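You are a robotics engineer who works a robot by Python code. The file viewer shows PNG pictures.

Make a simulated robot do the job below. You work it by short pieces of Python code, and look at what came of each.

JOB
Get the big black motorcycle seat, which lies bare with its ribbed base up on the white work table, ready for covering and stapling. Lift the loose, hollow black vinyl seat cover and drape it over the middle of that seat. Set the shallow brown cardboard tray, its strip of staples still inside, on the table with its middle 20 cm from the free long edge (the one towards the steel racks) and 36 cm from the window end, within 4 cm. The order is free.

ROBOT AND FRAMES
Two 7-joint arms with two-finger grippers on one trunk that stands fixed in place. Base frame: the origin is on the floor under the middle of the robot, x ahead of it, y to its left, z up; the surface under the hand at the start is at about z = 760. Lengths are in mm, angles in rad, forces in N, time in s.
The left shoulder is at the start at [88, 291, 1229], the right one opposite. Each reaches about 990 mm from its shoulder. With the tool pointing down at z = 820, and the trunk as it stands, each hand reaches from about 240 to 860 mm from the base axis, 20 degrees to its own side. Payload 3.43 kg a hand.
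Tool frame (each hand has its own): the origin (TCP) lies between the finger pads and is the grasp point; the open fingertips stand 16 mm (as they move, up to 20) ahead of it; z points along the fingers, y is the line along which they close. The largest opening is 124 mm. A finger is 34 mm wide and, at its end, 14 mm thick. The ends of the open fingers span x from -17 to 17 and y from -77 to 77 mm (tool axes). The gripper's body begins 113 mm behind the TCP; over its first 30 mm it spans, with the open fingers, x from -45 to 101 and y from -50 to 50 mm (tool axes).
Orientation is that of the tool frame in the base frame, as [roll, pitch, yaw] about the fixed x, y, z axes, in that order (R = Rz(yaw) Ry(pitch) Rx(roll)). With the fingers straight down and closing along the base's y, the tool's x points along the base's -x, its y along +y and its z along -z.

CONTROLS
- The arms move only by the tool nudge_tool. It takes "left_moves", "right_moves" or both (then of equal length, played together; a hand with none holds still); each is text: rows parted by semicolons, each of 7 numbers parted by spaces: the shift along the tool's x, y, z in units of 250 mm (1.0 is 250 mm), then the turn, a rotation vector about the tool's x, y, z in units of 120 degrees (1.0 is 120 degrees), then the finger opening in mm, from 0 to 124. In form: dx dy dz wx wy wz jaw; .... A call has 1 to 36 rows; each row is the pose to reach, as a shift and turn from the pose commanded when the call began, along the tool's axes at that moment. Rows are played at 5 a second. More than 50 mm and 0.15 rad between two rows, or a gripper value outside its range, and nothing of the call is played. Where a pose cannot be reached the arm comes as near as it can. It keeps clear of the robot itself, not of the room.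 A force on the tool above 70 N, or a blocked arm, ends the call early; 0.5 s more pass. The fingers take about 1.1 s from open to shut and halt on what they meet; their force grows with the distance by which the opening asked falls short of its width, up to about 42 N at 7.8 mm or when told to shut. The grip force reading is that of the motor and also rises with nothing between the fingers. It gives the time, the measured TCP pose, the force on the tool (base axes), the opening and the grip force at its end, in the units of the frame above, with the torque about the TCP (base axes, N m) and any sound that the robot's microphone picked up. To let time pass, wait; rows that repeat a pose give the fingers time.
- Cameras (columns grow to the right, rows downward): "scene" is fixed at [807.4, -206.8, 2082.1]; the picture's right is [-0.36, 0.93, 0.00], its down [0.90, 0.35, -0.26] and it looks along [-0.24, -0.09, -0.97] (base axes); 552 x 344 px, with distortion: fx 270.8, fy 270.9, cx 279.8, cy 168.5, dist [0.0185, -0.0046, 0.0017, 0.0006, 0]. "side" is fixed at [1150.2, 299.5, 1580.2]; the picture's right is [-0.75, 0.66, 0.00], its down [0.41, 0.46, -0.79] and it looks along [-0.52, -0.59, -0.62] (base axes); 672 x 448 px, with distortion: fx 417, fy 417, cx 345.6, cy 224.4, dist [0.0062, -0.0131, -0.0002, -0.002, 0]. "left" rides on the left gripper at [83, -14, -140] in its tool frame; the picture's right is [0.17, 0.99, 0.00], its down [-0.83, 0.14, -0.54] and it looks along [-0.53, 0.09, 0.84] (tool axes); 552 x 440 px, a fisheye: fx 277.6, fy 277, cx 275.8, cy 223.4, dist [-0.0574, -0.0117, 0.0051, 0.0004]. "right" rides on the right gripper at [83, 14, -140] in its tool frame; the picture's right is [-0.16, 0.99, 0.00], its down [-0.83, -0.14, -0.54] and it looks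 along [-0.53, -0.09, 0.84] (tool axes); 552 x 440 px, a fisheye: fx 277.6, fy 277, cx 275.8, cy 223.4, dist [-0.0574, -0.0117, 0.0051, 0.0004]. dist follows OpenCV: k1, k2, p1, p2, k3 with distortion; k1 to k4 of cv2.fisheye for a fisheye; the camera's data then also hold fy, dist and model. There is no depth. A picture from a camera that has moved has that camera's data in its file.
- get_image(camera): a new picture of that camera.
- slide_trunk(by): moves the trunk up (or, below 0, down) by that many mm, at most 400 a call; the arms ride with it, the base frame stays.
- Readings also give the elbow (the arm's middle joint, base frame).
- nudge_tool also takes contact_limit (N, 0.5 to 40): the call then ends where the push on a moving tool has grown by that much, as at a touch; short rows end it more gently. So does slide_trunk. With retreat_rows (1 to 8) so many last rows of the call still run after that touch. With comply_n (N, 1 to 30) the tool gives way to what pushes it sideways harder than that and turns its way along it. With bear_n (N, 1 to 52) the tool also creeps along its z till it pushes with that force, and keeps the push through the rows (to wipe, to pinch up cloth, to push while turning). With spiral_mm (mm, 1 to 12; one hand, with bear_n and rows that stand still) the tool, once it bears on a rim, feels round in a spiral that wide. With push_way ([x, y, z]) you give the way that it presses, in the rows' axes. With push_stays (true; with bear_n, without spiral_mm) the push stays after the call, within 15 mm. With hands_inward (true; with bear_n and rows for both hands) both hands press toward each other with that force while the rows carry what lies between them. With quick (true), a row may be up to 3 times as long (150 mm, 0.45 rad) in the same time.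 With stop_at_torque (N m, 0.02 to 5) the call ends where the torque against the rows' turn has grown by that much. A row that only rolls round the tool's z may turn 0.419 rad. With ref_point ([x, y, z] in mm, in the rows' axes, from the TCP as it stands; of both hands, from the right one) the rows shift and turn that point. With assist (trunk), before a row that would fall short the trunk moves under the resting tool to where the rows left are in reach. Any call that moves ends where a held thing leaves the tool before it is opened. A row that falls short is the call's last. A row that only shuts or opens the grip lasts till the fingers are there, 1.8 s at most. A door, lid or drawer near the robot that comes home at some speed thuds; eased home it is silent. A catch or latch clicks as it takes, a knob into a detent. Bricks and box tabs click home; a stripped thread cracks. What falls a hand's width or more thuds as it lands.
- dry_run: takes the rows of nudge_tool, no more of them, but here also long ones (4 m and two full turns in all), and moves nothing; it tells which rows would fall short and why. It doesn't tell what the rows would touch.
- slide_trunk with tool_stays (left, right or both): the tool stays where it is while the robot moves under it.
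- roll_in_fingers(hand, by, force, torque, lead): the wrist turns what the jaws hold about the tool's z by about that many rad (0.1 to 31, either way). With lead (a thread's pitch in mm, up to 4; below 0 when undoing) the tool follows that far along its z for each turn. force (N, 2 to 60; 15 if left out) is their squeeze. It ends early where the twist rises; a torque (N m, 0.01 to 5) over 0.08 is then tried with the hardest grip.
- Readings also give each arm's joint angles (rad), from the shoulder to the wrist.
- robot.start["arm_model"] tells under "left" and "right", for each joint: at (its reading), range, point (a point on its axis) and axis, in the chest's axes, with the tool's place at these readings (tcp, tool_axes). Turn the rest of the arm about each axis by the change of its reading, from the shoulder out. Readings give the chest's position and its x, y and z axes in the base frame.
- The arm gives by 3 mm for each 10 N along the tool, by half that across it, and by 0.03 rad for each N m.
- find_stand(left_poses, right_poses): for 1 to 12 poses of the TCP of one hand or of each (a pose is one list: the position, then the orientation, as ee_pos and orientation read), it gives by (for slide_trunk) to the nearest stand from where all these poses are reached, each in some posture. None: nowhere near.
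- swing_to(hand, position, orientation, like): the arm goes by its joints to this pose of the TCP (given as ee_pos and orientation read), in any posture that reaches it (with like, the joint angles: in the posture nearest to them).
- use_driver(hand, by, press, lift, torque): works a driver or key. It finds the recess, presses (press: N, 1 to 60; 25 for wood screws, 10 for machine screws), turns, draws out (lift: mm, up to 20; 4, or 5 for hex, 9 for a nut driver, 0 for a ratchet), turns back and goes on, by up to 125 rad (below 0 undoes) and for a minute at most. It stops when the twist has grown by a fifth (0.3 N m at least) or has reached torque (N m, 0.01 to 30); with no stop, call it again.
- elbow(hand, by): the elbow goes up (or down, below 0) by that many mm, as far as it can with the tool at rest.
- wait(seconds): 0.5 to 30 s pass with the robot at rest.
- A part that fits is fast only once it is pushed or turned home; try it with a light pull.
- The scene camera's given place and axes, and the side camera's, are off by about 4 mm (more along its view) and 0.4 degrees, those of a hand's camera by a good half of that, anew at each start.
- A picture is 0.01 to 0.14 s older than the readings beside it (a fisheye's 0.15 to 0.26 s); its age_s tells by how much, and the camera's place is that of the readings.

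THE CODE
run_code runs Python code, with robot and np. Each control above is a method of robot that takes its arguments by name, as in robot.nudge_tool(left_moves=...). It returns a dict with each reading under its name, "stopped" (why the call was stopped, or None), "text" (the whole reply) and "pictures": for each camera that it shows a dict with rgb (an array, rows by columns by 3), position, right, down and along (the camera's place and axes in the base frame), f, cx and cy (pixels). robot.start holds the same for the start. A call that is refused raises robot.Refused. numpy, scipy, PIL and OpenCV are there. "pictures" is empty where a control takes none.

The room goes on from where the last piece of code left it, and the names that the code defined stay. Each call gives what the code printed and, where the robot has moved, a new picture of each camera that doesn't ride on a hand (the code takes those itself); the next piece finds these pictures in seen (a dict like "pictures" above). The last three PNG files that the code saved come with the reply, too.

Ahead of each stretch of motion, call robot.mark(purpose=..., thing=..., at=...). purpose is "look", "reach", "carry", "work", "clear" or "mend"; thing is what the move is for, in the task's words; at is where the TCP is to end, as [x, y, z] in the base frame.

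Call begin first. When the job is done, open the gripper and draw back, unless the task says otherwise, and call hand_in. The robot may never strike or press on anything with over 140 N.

Request:
begin()

```text
The code runs in /workdir/runs/start0.
time: 0.0
left_ee_pos: [353.4, -33.5, 1211.0]
left_orientation: [-3.142, 0.0, 3.141]
left_ft_force: [-0.3, -0.7, 0.2]
left_torque: [-0.04, 0.0, 0.03]
left_gripper_width: 123.9
left_grasp_force: 0.2
left_joint angles: [2.925, -0.003, -1.424, 1.813, -1.459, 0.805, -2.786]
left_elbow: [351.7, 258.0, 1506.9]
right_ee_pos: [435.1, -591.6, 1175.9]
right_orientation: [3.141, -0.001, -3.141]
right_ft_force: [-0.2, -0.4, -0.2]
right_torque: [0.0, 0.01, 0.01]
right_gripper_width: 124.1
right_grasp_force: 0.2
right_joint angles: [0.452, 2.295, 0.152, 1.717, -1.459, 0.712, 1.854]
right_elbow: [145.7, -573.0, 1484.0]
trunk travel left (down, up): [-385.0, 206.0]
chest position: [71.0, 1.1, 1239.6]
chest axes: [[0.8511, 0.0003, -0.525], [-0.0004, 1.0, 0.0], [0.525, 0.0002, 0.8511]]
at 0 s; pictures: scene, side
```

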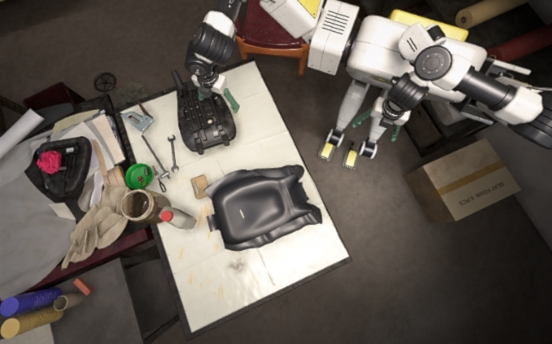

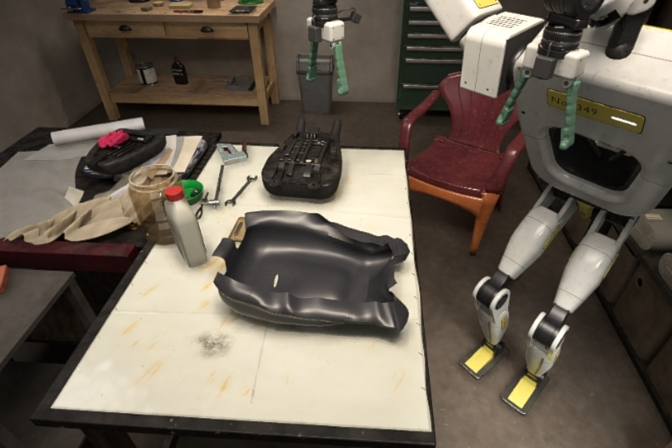

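```python
from PIL import Image
import cv2
print(robot.start.keys())
P={}
for c in ['scene','side','left','right']:
    r=robot.get_image(camera=c)
    P[c]=r['pictures'][c]
    print(c,{k:(v if k!='rgb' else v.shape) for k,v in P[c].items()})
def sv(p,name,s=2,box=None):
    im=Image.fromarray(p['rgb'] if isinstance(p,dict) else p)
    if box: im=im.crop(box)
    im=im.resize((int(im.width*s),int(im.height*s)),Image.BICUBIC); im.save(name)
sv(P['scene'],'scene.png',3);sv(P['left'],'l.png',2);sv(P['right'],'r.png',2)
print(robot.start['arm_model'])
```

```text
dict_keys(['stopped', 'text', 'time', 'left_ee_pos', 'left_orientation', 'left_ft_force', 'left_torque', 'left_gripper_width', 'left_grasp_force', 'left_joint angles', 'left_elbow', 'right_ee_pos', 'right_orientation', 'right_ft_force', 'right_torque', 'right_gripper_width', 'right_grasp_force', 'right_joint angles', 'right_elbow', 'trunk travel left (down, up)', 'chest position', 'chest axes', 'pictures', 'arm_model'])
scene {'position': array([ 807.4, -206.8, 2082.1]), 'right': array([-0.3645,  0.9312,  0.    ]), 'down': array([ 0.8995,  0.3521, -0.2586]), 'along': array([-0.2408, -0.0942, -0.966 ]), 'f': 270.8, 'cx': 279.8, 'cy': 168.5, 'fy': 270.9, 'dist': array([ 0.0185, -0.0046,  0.0017,  0.0006,  0.    ]), 'model': 'radial', 'age_s': 0.047, 'rgb': (344, 552, 3)}
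side {'position': array([1150.2,  299.5, 1580.2]), 'right': array([-0.748 ,  0.6637,  0.    ]), 'down': array([ 0.4102,  0.4624, -0.7861]), 'along': array([-0.5217, -0.588 , -0.6181]), 'f': 417.0, 'cx': 345.6, 'cy': 224.4, 'fy': 417.0, 'dist': array([ 0.0062, -0.0131, -0.0002, -0.002 ,  0.    ]), 'model': 'radial', 'age_s': 0.046, 'rgb': (448, 672, 3)}
left {'position': array([ 271.4,  -45.9, 1351.2]), 'right': array([-0.1663,  0.986 ,  0.0015]), 'down': array([0.83  , 0.1392, 0.5401]), 'along': array([ 0.5324,  0.0911, -0.8416]), 'f': 277.6, 'cx': 275.8, 'cy': 223.4, 'fy': 277.0, 'dist': array([-0.0574, -0.0117,  0.0051,  0.0004]), 'model': 'fisheye', 'age_s': 0.187, 'rgb': (440, 552, 3)}
right {'position': array([ 351.6, -577.4, 1315. ]), 'right': array([0.1643, 0.9864, 0.0012]), 'down': array([ 0.8302, -0.139 ,  0.54  ]), 'along': array([ 0.5327, -0.0878, -0.8417]), 'f': 277.6, 'cx': 275.8, 'cy': 223.4, 'fy': 277.0, 'dist': array([-0.0574, -0.0117,  0.0051,  0.0004]), 'model': 'fisheye', 'age_s': 0.223, 'rgb': (440, 552, 3)}
{'left': {'at': [2.92482, -0.00332, -1.42489, 1.8134, -1.45997, 0.80529, -2.78607], 'range': [[-1.15192, 2.96706], [-0.40143, 2.56563], [-2.56563, 2.56563], [0.03491, 2.51327], [-1.46608, 1.46608], [-2.00713, 2.00713], [-3.00197, 3.00197]], 'point': [[20.0, 216.0, 0.0], [20.0, 291.0, 0.0], [44.8, 290.6, 112.7], [98.2, 257.9, 376.7], [51.5, -13.6, 350.4], [126.9, -33.8, 331.5], [155.7, -33.8, 284.7]], 'axis': [[0.0, -1.0, 0.0], [-0.9766, 0.0, 0.215], [-0.215, 0.0033, -0.9766], [0.9661, -0.1454, -0.2132], [-0.1744, 0.2408, -0.9548], [0.2959, 0.9376, 0.1825], [-0.525, 0.0, 0.8511]], 'slides': [False, False, False, False, False, False, False], 'tcp': [255.5, -33.8, 123.0], 'tool_axes': [[-0.8511, -0.0004, -0.525], [-0.0004, 1.0, -0.0003], [0.525, 0.0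, -0.8511]]}, 'right': {'at': [0.45239, 2.29458, 0.15132, 1.71723, -1.45997, 0.71262, 1.85337], 'range': [[-1.15192, 2.96706], [-0.40143, 2.56563], [-2.56563, 2.56563], [0.03491, 2.51327], [-1.46608, 1.46608], [-2.00713, 2.00713], [-3.00197, 3.00197]], 'point': [[20.0, -216.1, 0.0], [20.0, -291.0, 0.0], [-13.4, -377.5, 68.8], [-64.4, -576.1, 246.3], [170.4, -542.2, 389.0], [214.8, -592.6, 345.0], [243.7, -592.6, 298.2]], 'axis': [[0.0, -1.0, 0.0], [-0.8994, 0.0, -0.4371], [-0.2894, -0.7493, 0.5956], [-0.4593, 0.6547, 0.6004], [-0.1638, -0.7267, 0.6671], [0.8169, 0.2792, 0.5047], [0.5256, 0.0002, -0.8507]], 'slides': [False, False, False, False, False, False, False], 'tcp': [343.5, -592.6, 136.6], 'tool_axes': [[-0.8507, -0.0004, -0.5256], [-0.0004, 1.0, 0.0], [0.5256, 0.0002, -0.8507]]}}
at 0 s; pictures: scene.png, l.png, r.png
```

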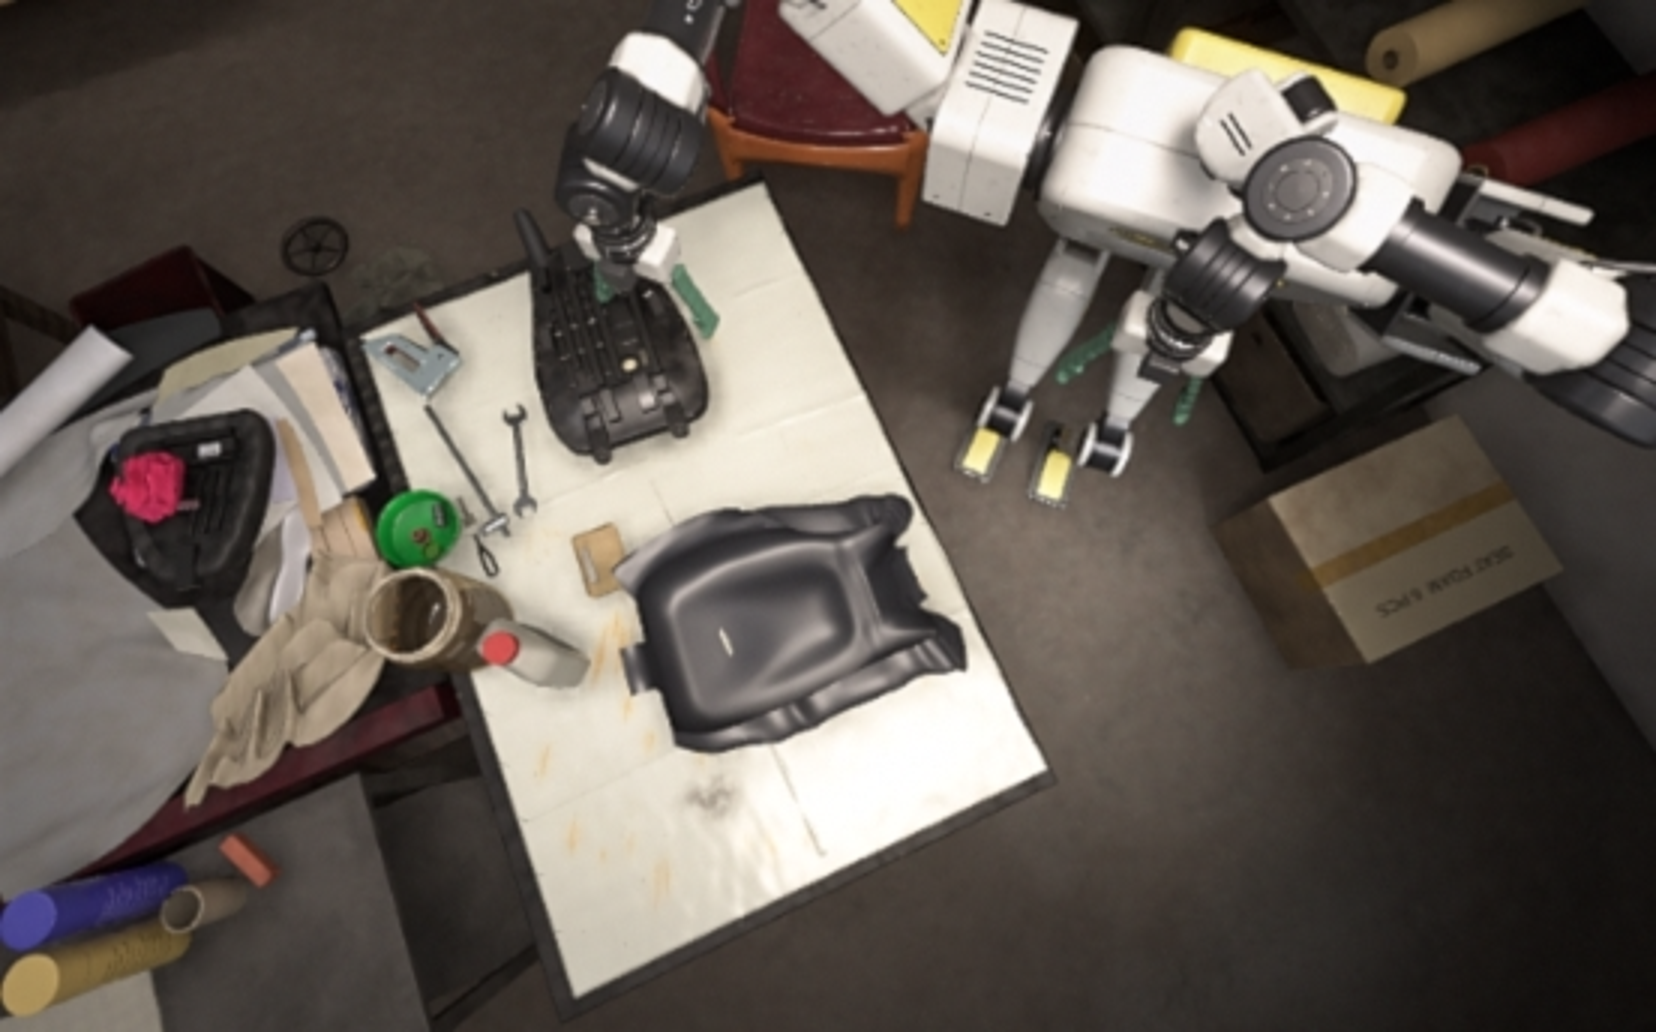

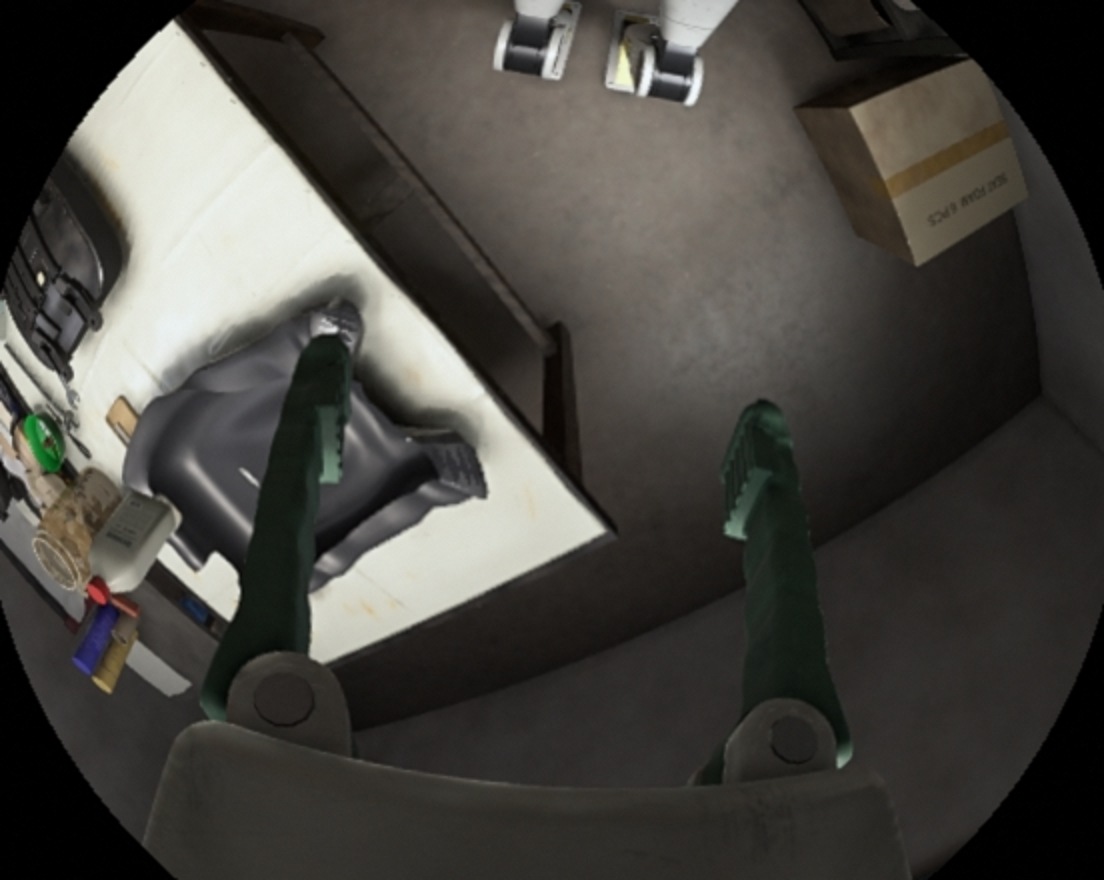

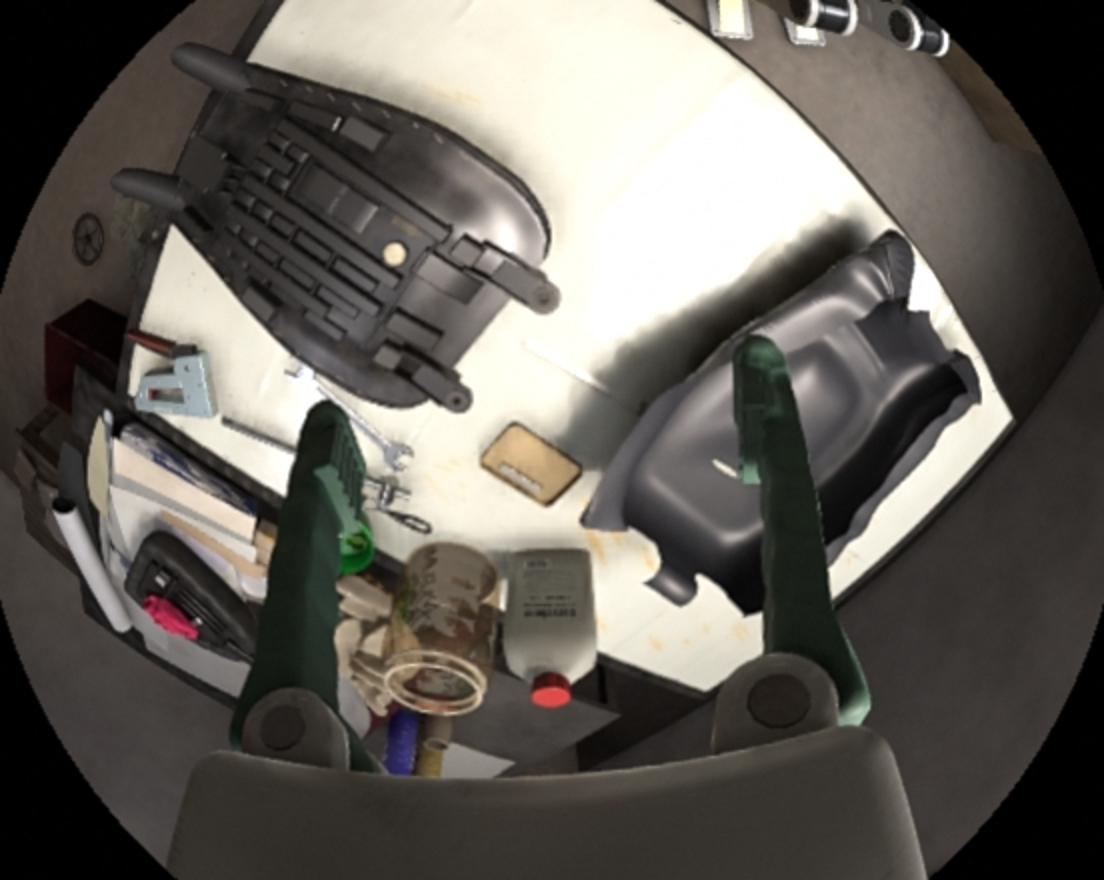

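```python
def ray(p,u,v):
    K=np.array([[p['f'],0,p['cx']],[0,p['fy'],p['cy']],[0,0,1.]])
    pt=np.array([[[u,v]]],float)
    if p['model']=='fisheye': x,y=cv2.fisheye.undistortPoints(pt,K,np.array(p['dist'],float))[0,0]
    else: x,y=cv2.undistortPoints(pt,K,np.array(p['dist'],float))[0,0]
    d=x*np.array(p['right'])+y*np.array(p['down'])+np.array(p['along'])
    return np.array(p['position'],float),d/np.linalg.norm(d)
def onz(p,u,v,z):
    o,d=ray(p,u,v); return o+d*(z-o[2])/d[2]
def proj(p,X):
    X=np.atleast_2d(np.array(X,float))-p['position']
    C=np.stack([X@p['right'],X@p['down'],X@p['along']],-1)
    k=p['dist']
    if p['model']=='fisheye':
        r=np.hypot(C[:,0],C[:,1]); th=np.arctan2(r,C[:,2])
        td=th*(1+k[0]*th**2+k[1]*th**4+k[2]*th**6+k[3]*th**8)
        x=C[:,0]/np.maximum(r,1e-9)*td; y=C[:,1]/np.maximum(r,1e-9)*td
    else:
        a=C[:,0]/C[:,2]; b=C[:,1]/C[:,2]; r2=a*a+b*b
        s=1+k[0]*r2+k[1]*r2**2+k[4]*r2**3
        x=a*s+2*k[2]*a*b+k[3]*(r2+2*a*a); y=b*s+k[2]*(r2+2*b*b)+2*k[3]*a*b
    return np.stack([p['f']*x+p['cx'],p['fy']*y+p['cy']],-1)
def tri(*obs):
    A=np.zeros((3,3));b=np.zeros(3);rs=[]
    for p,u,v in obs:
        o,d=ray(p,u,v);M=np.eye(3)-np.outer(d,d);A+=M;b+=M@o;rs.append((o,M))
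    X=np.linalg.solve(A,b)
    return X.round(1),[round(float(np.linalg.norm(M@(X-o))),1) for o,M in rs]
from PIL import ImageDraw
def zoom(p,name,box,s=6,gamma=1.0,pts=None,step=10):
    a=p['rgb']
    if gamma!=1: a=(255*(a/255.)**gamma).astype(np.uint8)
    im=Image.fromarray(a).crop(box); im=im.resize((im.width*s,im.height*s),Image.BICUBIC)
    d=ImageDraw.Draw(im)
    for u in range((box[0]//step+1)*step,box[2],step):
        x=(u-box[0]+.5)*s; d.line([x,0,x,8],fill=(255,0,0)); d.text((x-8,9),str(u),fill=(255,0,0))
    for v in range((box[1]//step+1)*step,box[3],step):
        y=(v-box[1]+.5)*s; d.line([0,y,8,y],fill=(255,0,0)); d.text((10,y-5),str(v),fill=(255,0,0))
    for u in range((box[0]//step+1)*step,box[2],step):
        for v in range((box[1]//step+1)*step,box[3],step):
            x=(u-box[0]+.5)*s;y=(v-box[1]+.5)*s; d.point([(x,y),(x+1,y),(x,y+1),(x+1,y+1)],fill=(255,0,0))
    if pts is not None:
        for u,v in proj(p,pts):
            x=(u-box[0]+.5)*s;y=(v-box[1]+.5)*s; d.ellipse([x-3,y-3,x+3,y+3],outline=(0,255,255))
    im.save(name)
sv(P['side'],'side.png',2.5)
zoom(P['side'],'z1.png',(190,180,430,350),6,0.6)
zoom(P['scene'],'z2.png',(180,145,340,265),9,0.6)
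for u,v in [(762,182),(1047,770),(575,997),(362,333),(765,170),(1058,780),(563,1020)]:
    print(onz(P['scene'],u/3-.33,v/3-.33,760).round())
for u,v in [(404,150),(431,431),(52,407),(216,145),(436,446),(31,420)]:
    print(onz(P['side'],u,v,760).round())
print(tri((P['scene'],1047/3-.33,770/3-.33),(P['side'],431,431),(P['left'],611/2,532/2),(P['right'],1014/2,420/2)))
print(tri((P['scene'],575/3-.33,997/3-.33),(P['side'],52,407)))
print(tri((P['scene'],762/3-.33,182/3-.33),(P['side'],404,150)))
```

```text
[ -58. -704.  760.]
[753. 115. 760.]
[1297. -426.  760.]
[  490. -1245.   760.]
[ -84. -709.  760.]
[761. 135. 760.]
[1329. -429.  760.]
[ -51. -692.  760.]
[766. 118. 760.]
[1306. -426.  760.]
[  507. -1243.   760.]
[781. 143. 760.]
[1345. -424.  760.]
(array([764.8, 117.1, 766.8]), [11.9, 4.6, 6.5, 7.7])
(array([1302.7, -427.8,  755.8]), [4.5, 4.5])
(array([ -67.2, -707.5,  747.6]), [1.9, 1.9])
at 0 s; pictures: side.png, z1.png, z2.png
```

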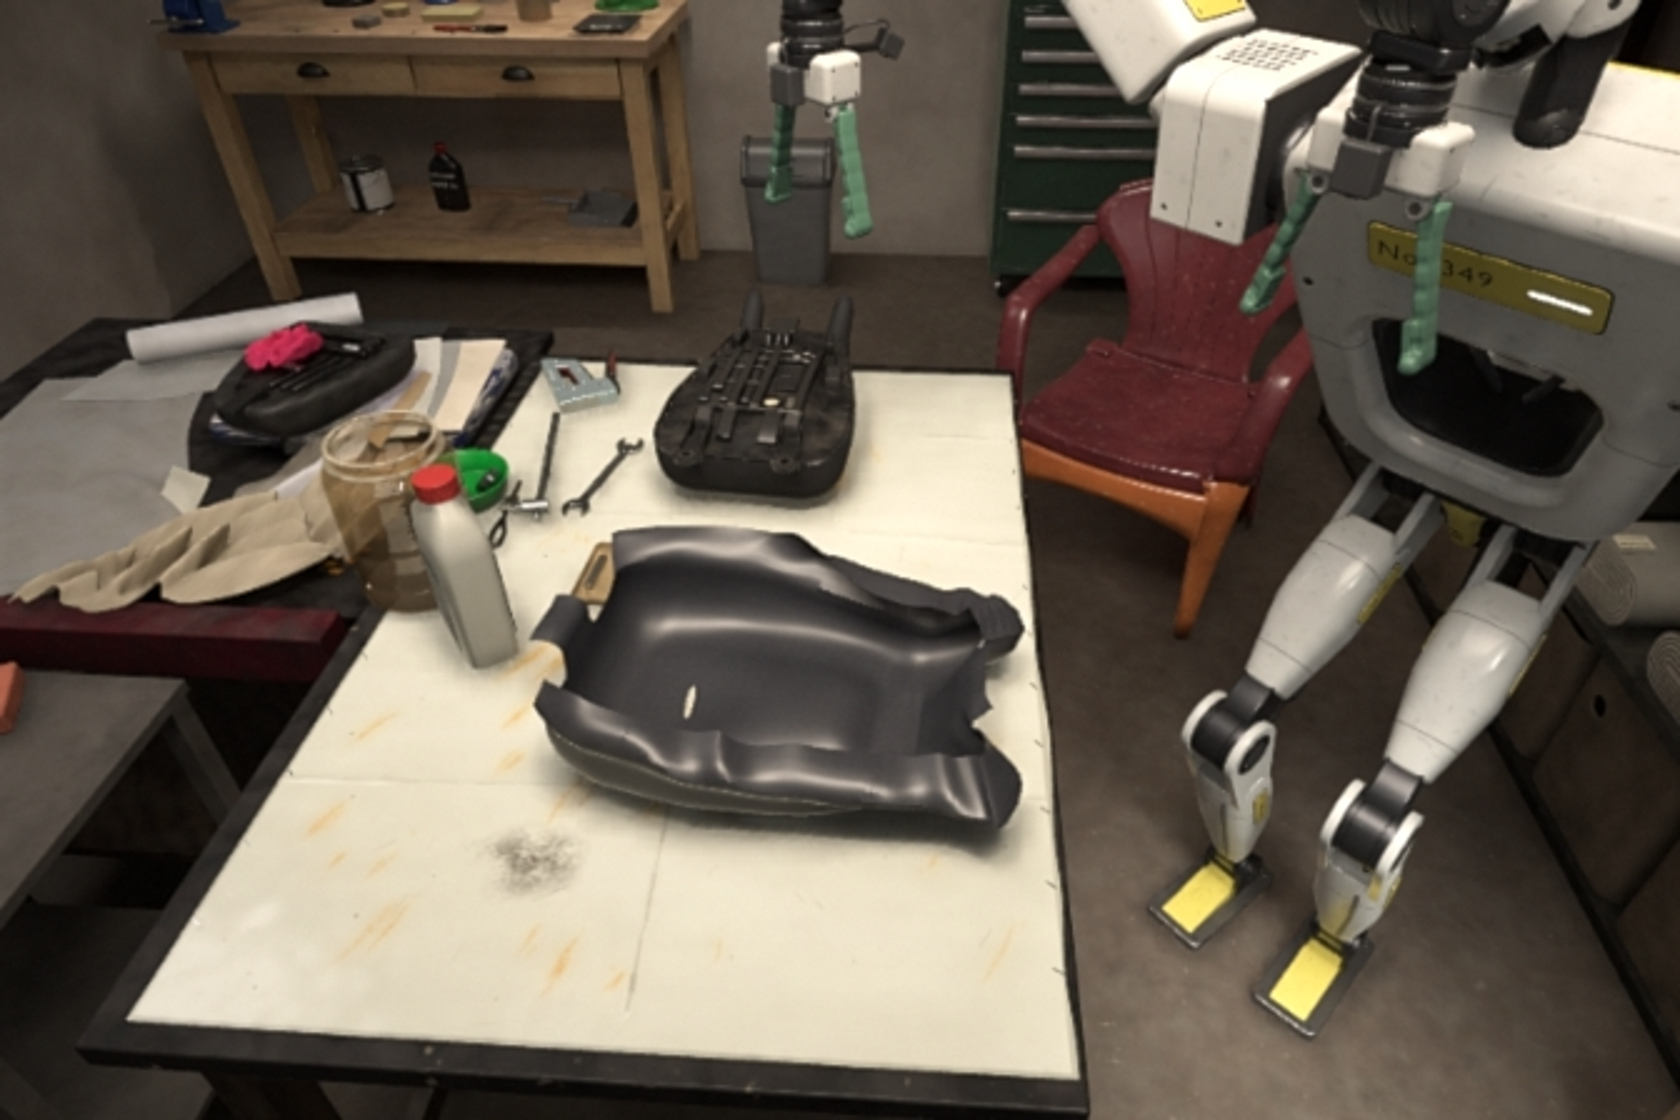

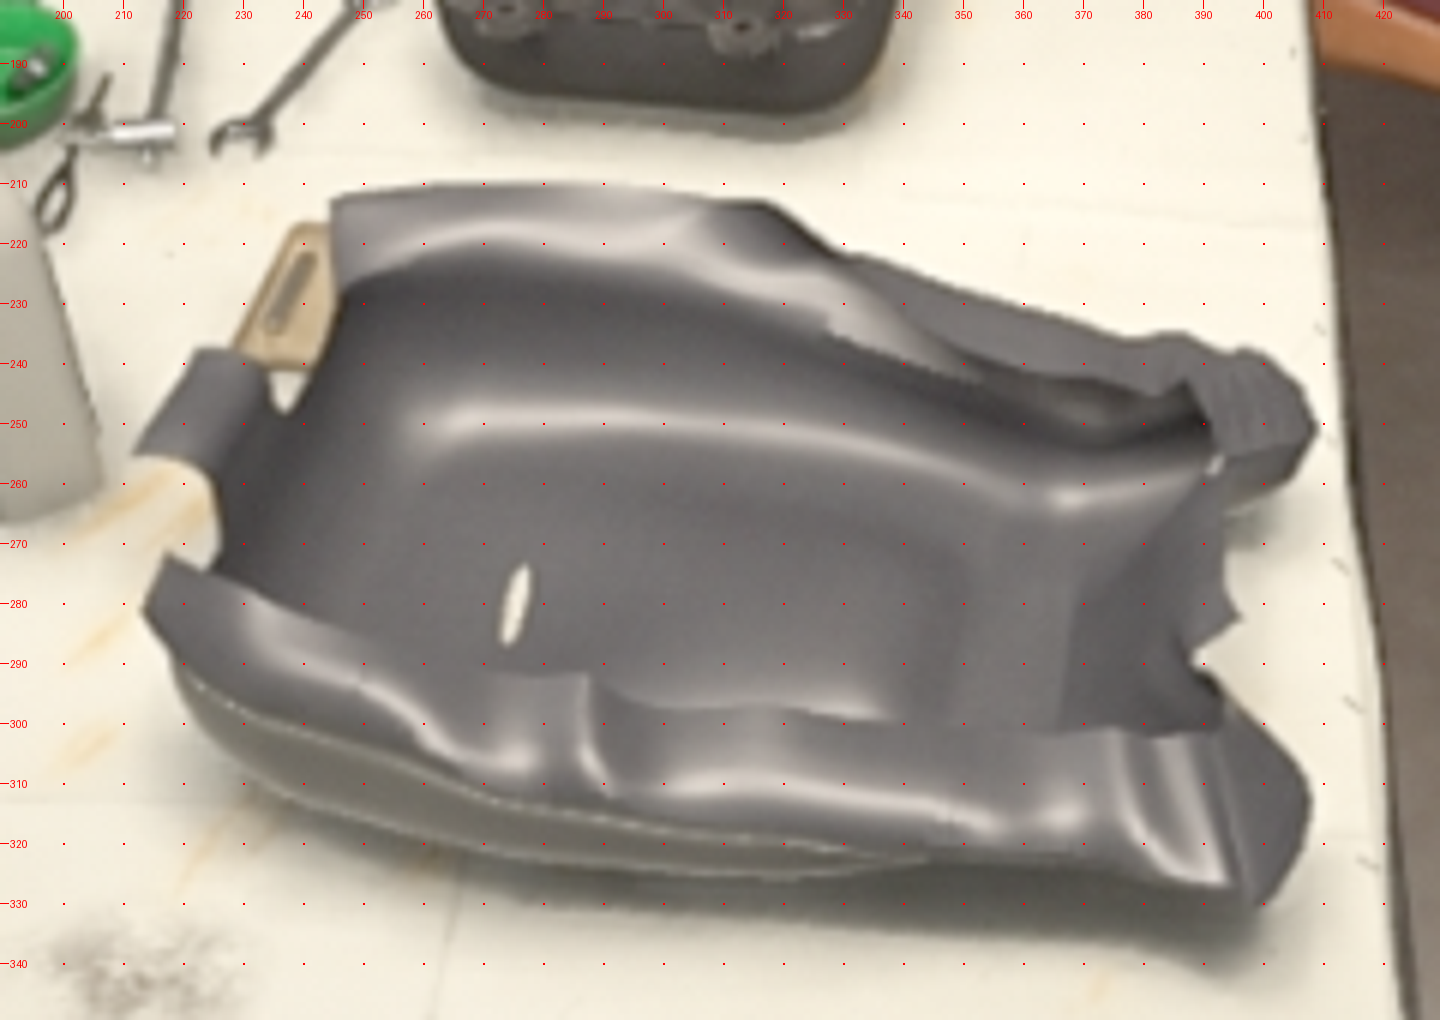

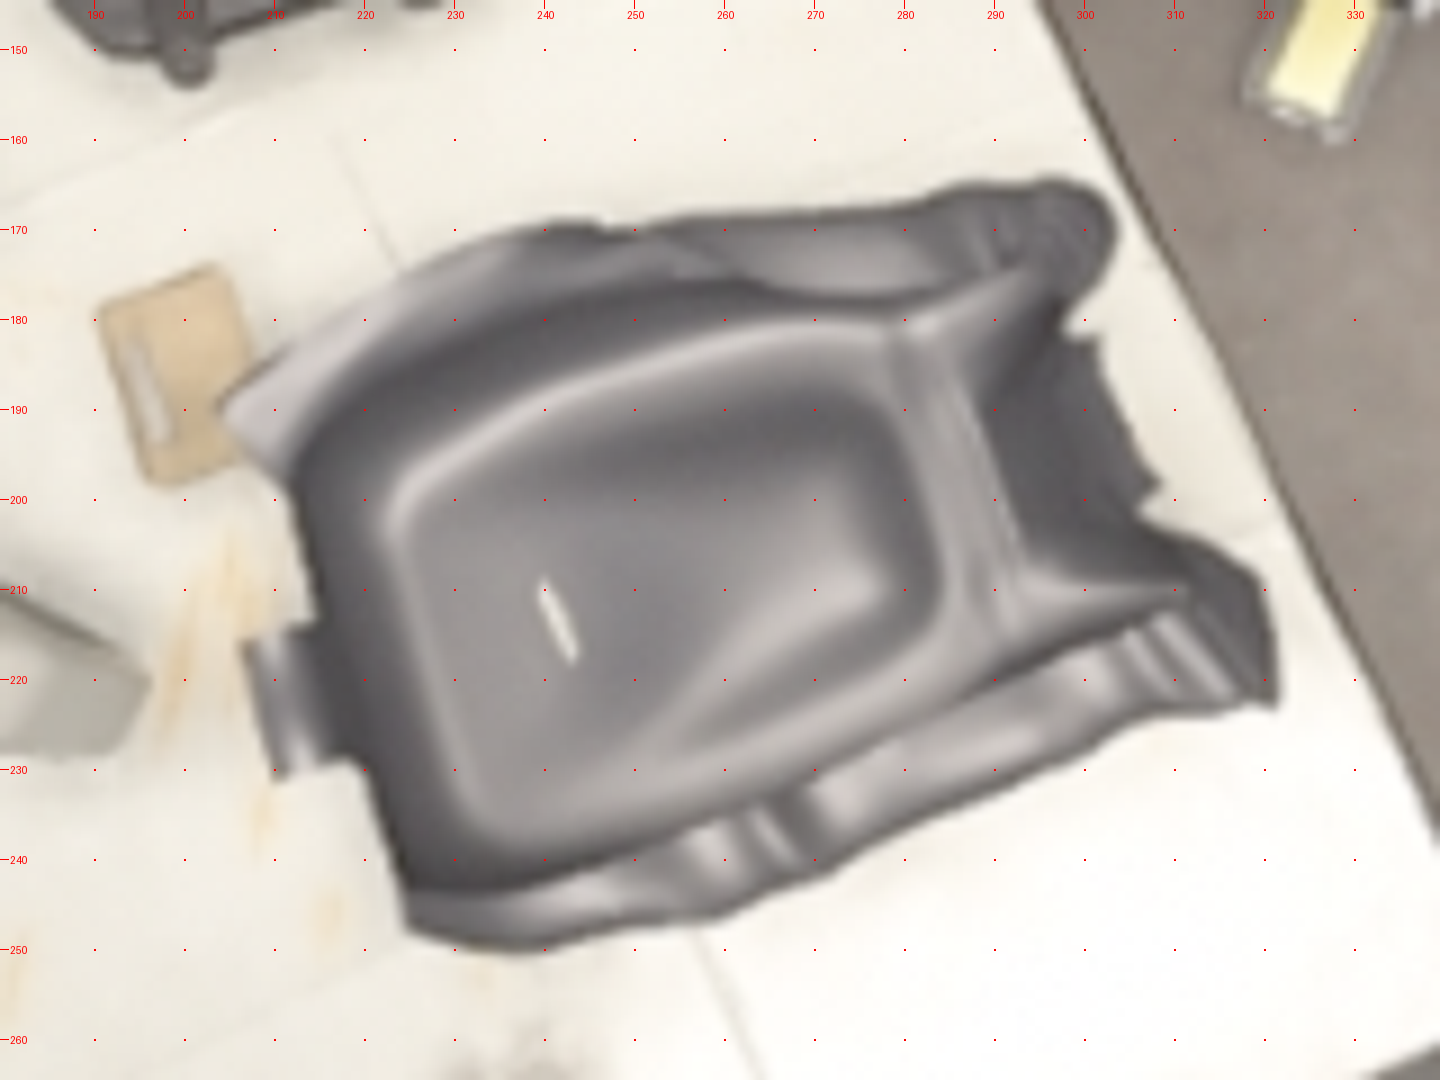

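```python
def avg(c,n=6):
    ps=[robot.get_image(camera=c)['pictures'][c] for i in range(n)]
    p=dict(ps[-1]); p['rgb']=np.mean([q['rgb'].astype(float) for q in ps],0).round().astype(np.uint8); return p
def gam(p,g): return (255*(p['rgb']/255.)**g).astype(np.uint8)
sv(gam(P['left'],.45),'l.png',2.5);sv(gam(P['scene'],.45),'scene.png',3);sv(gam(P['side'],.45),'side.png',2.4)
```

```text
at 0 s; pictures: l.png, scene.png, side.png
```

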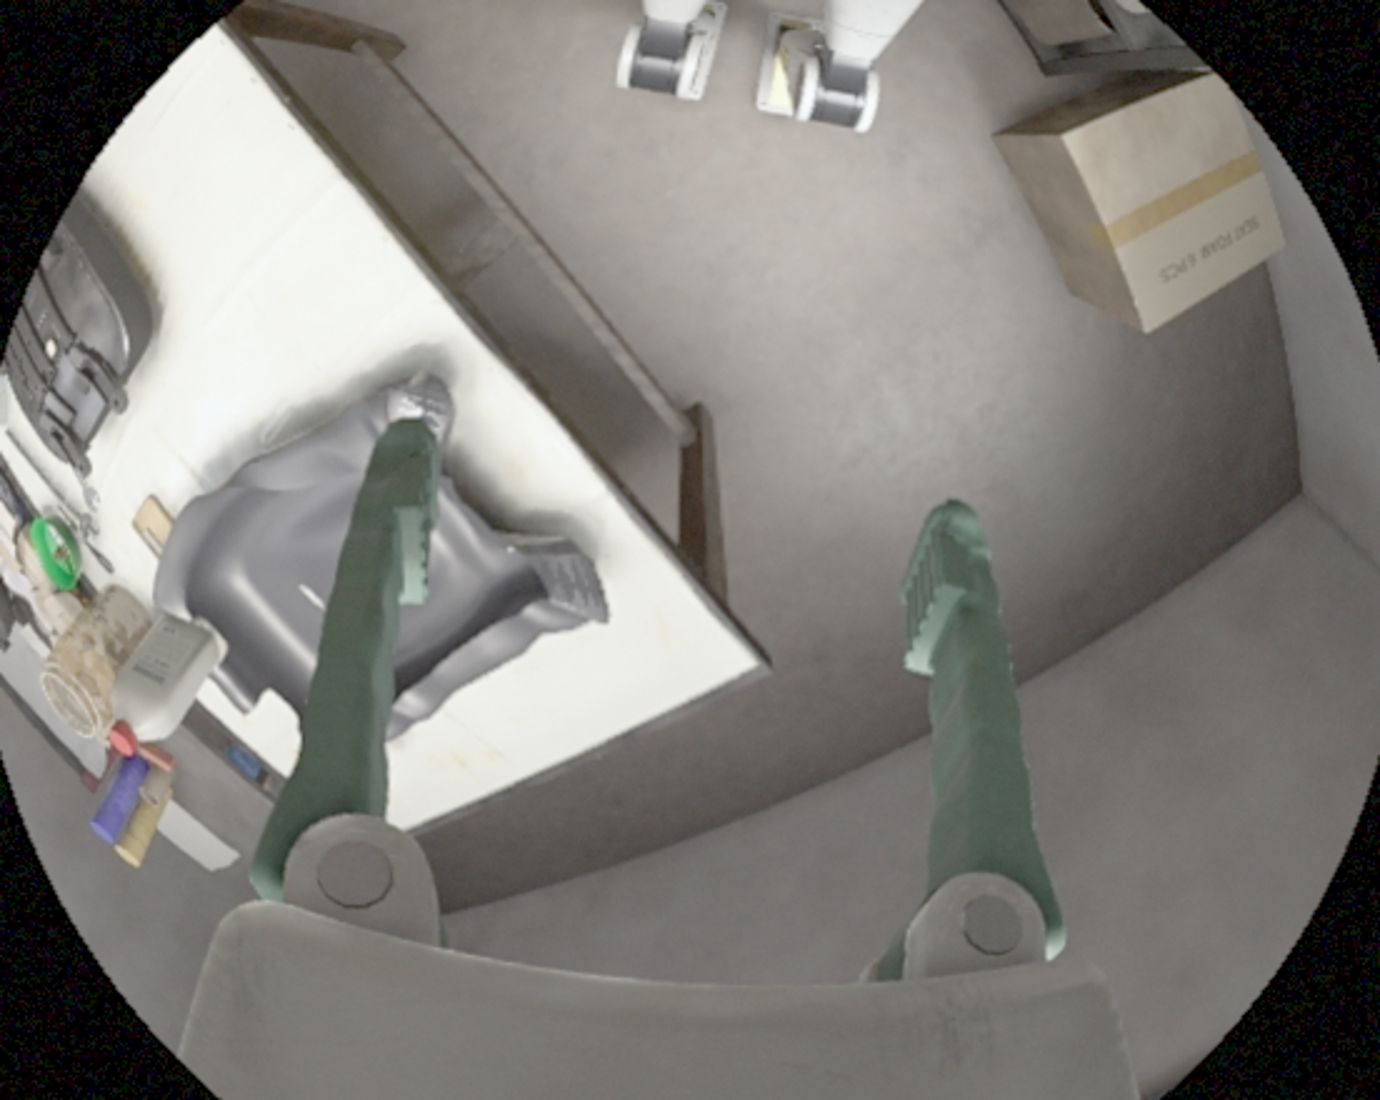

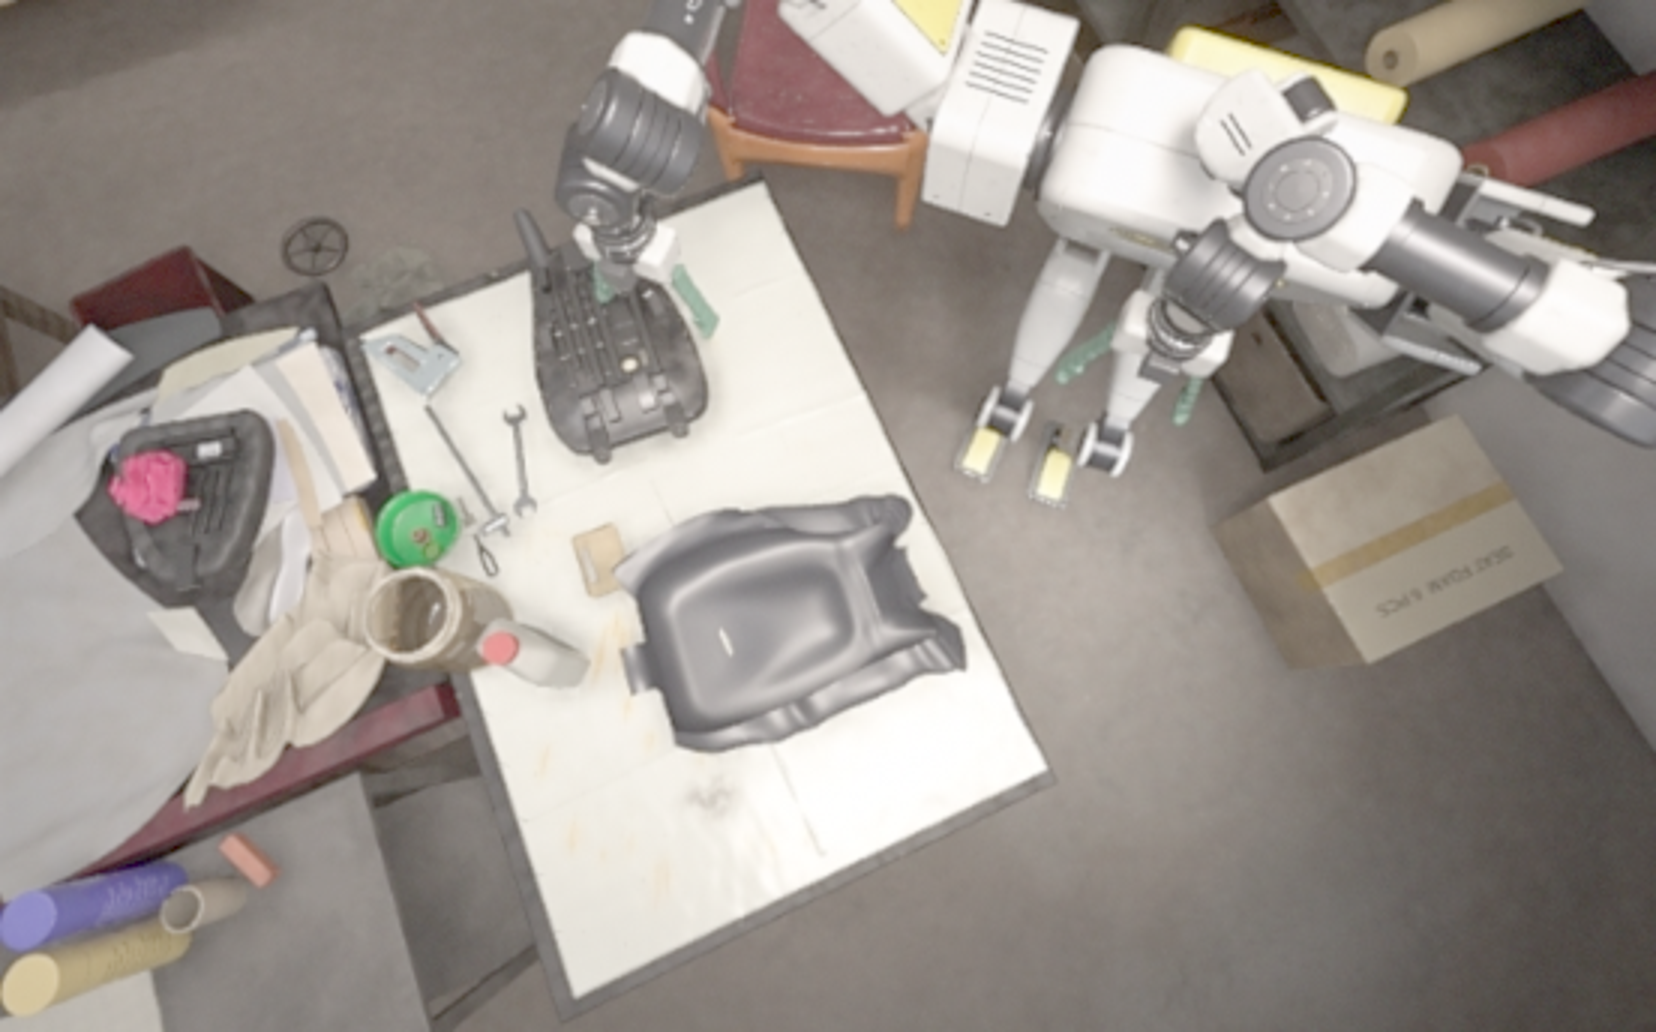

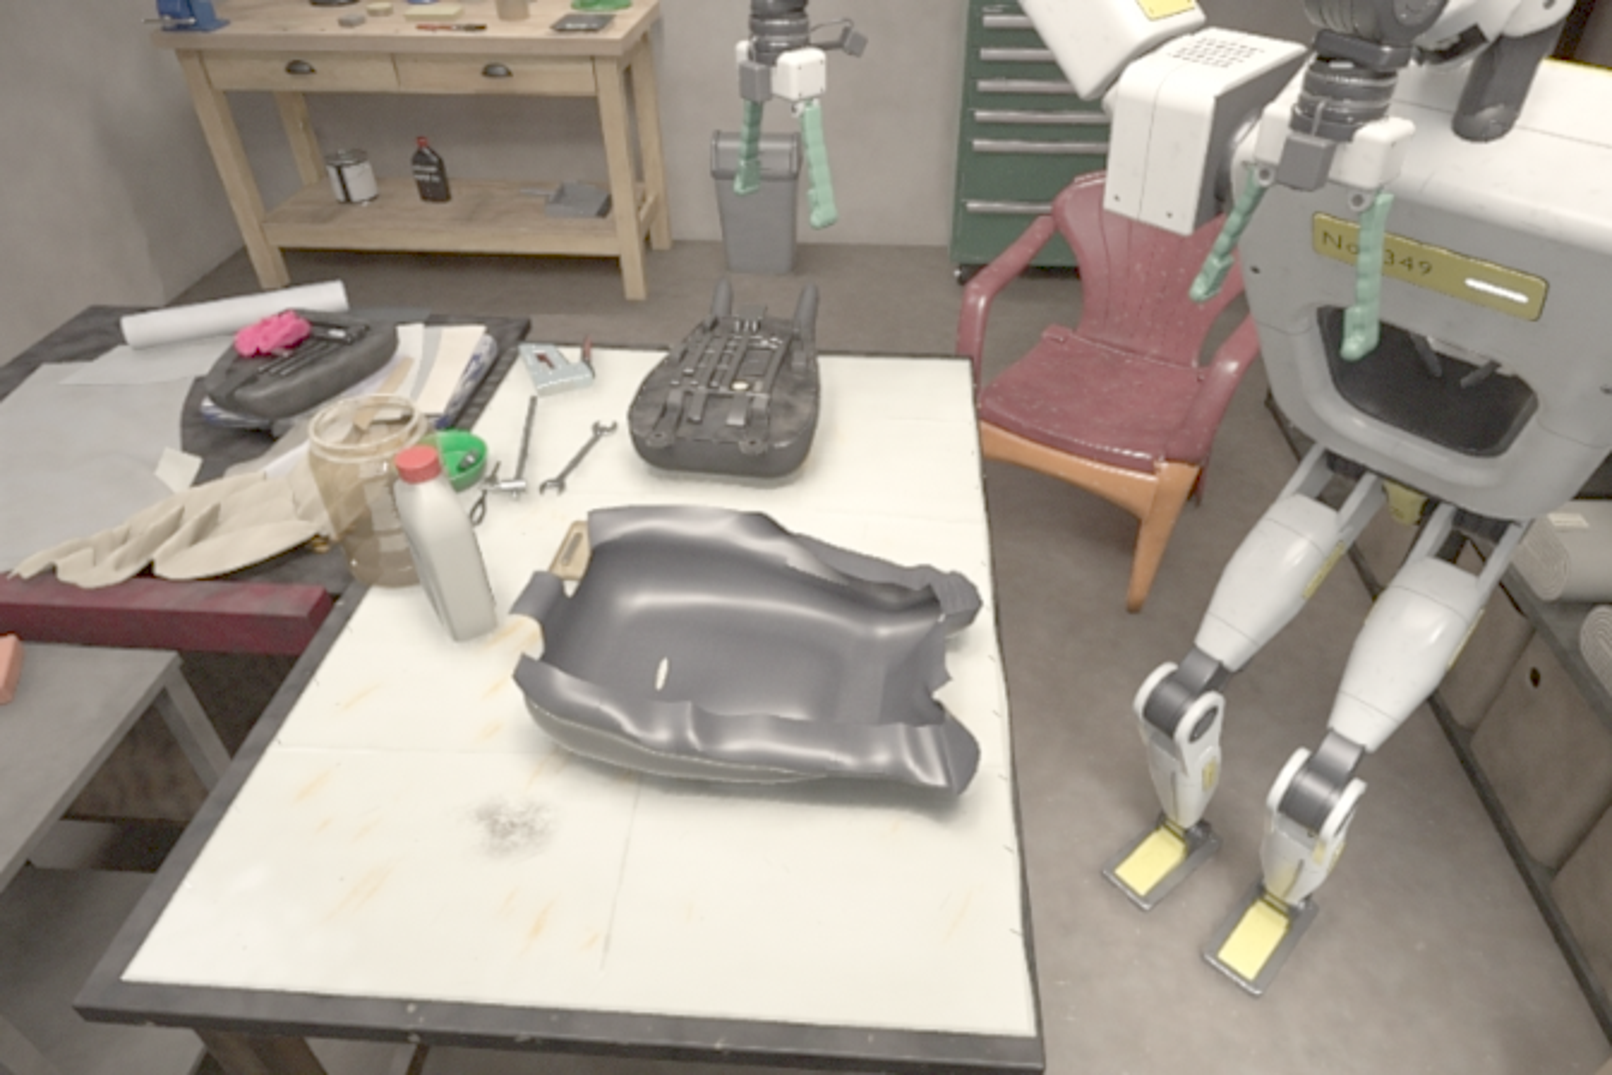

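```python
A={c:avg(c,8) for c in ['scene','side','left','right']}
zoom(A['right'],'z1.png',(230,100,510,320),5,0.6)
zoom(A['left'],'z2.png',(40,135,260,310),6,0.6)
zoom(A['right'],'z3.png',(45,10,295,220),5,0.6)
```

```text
at 0 s; pictures: z1.png, z2.png, z3.png
```

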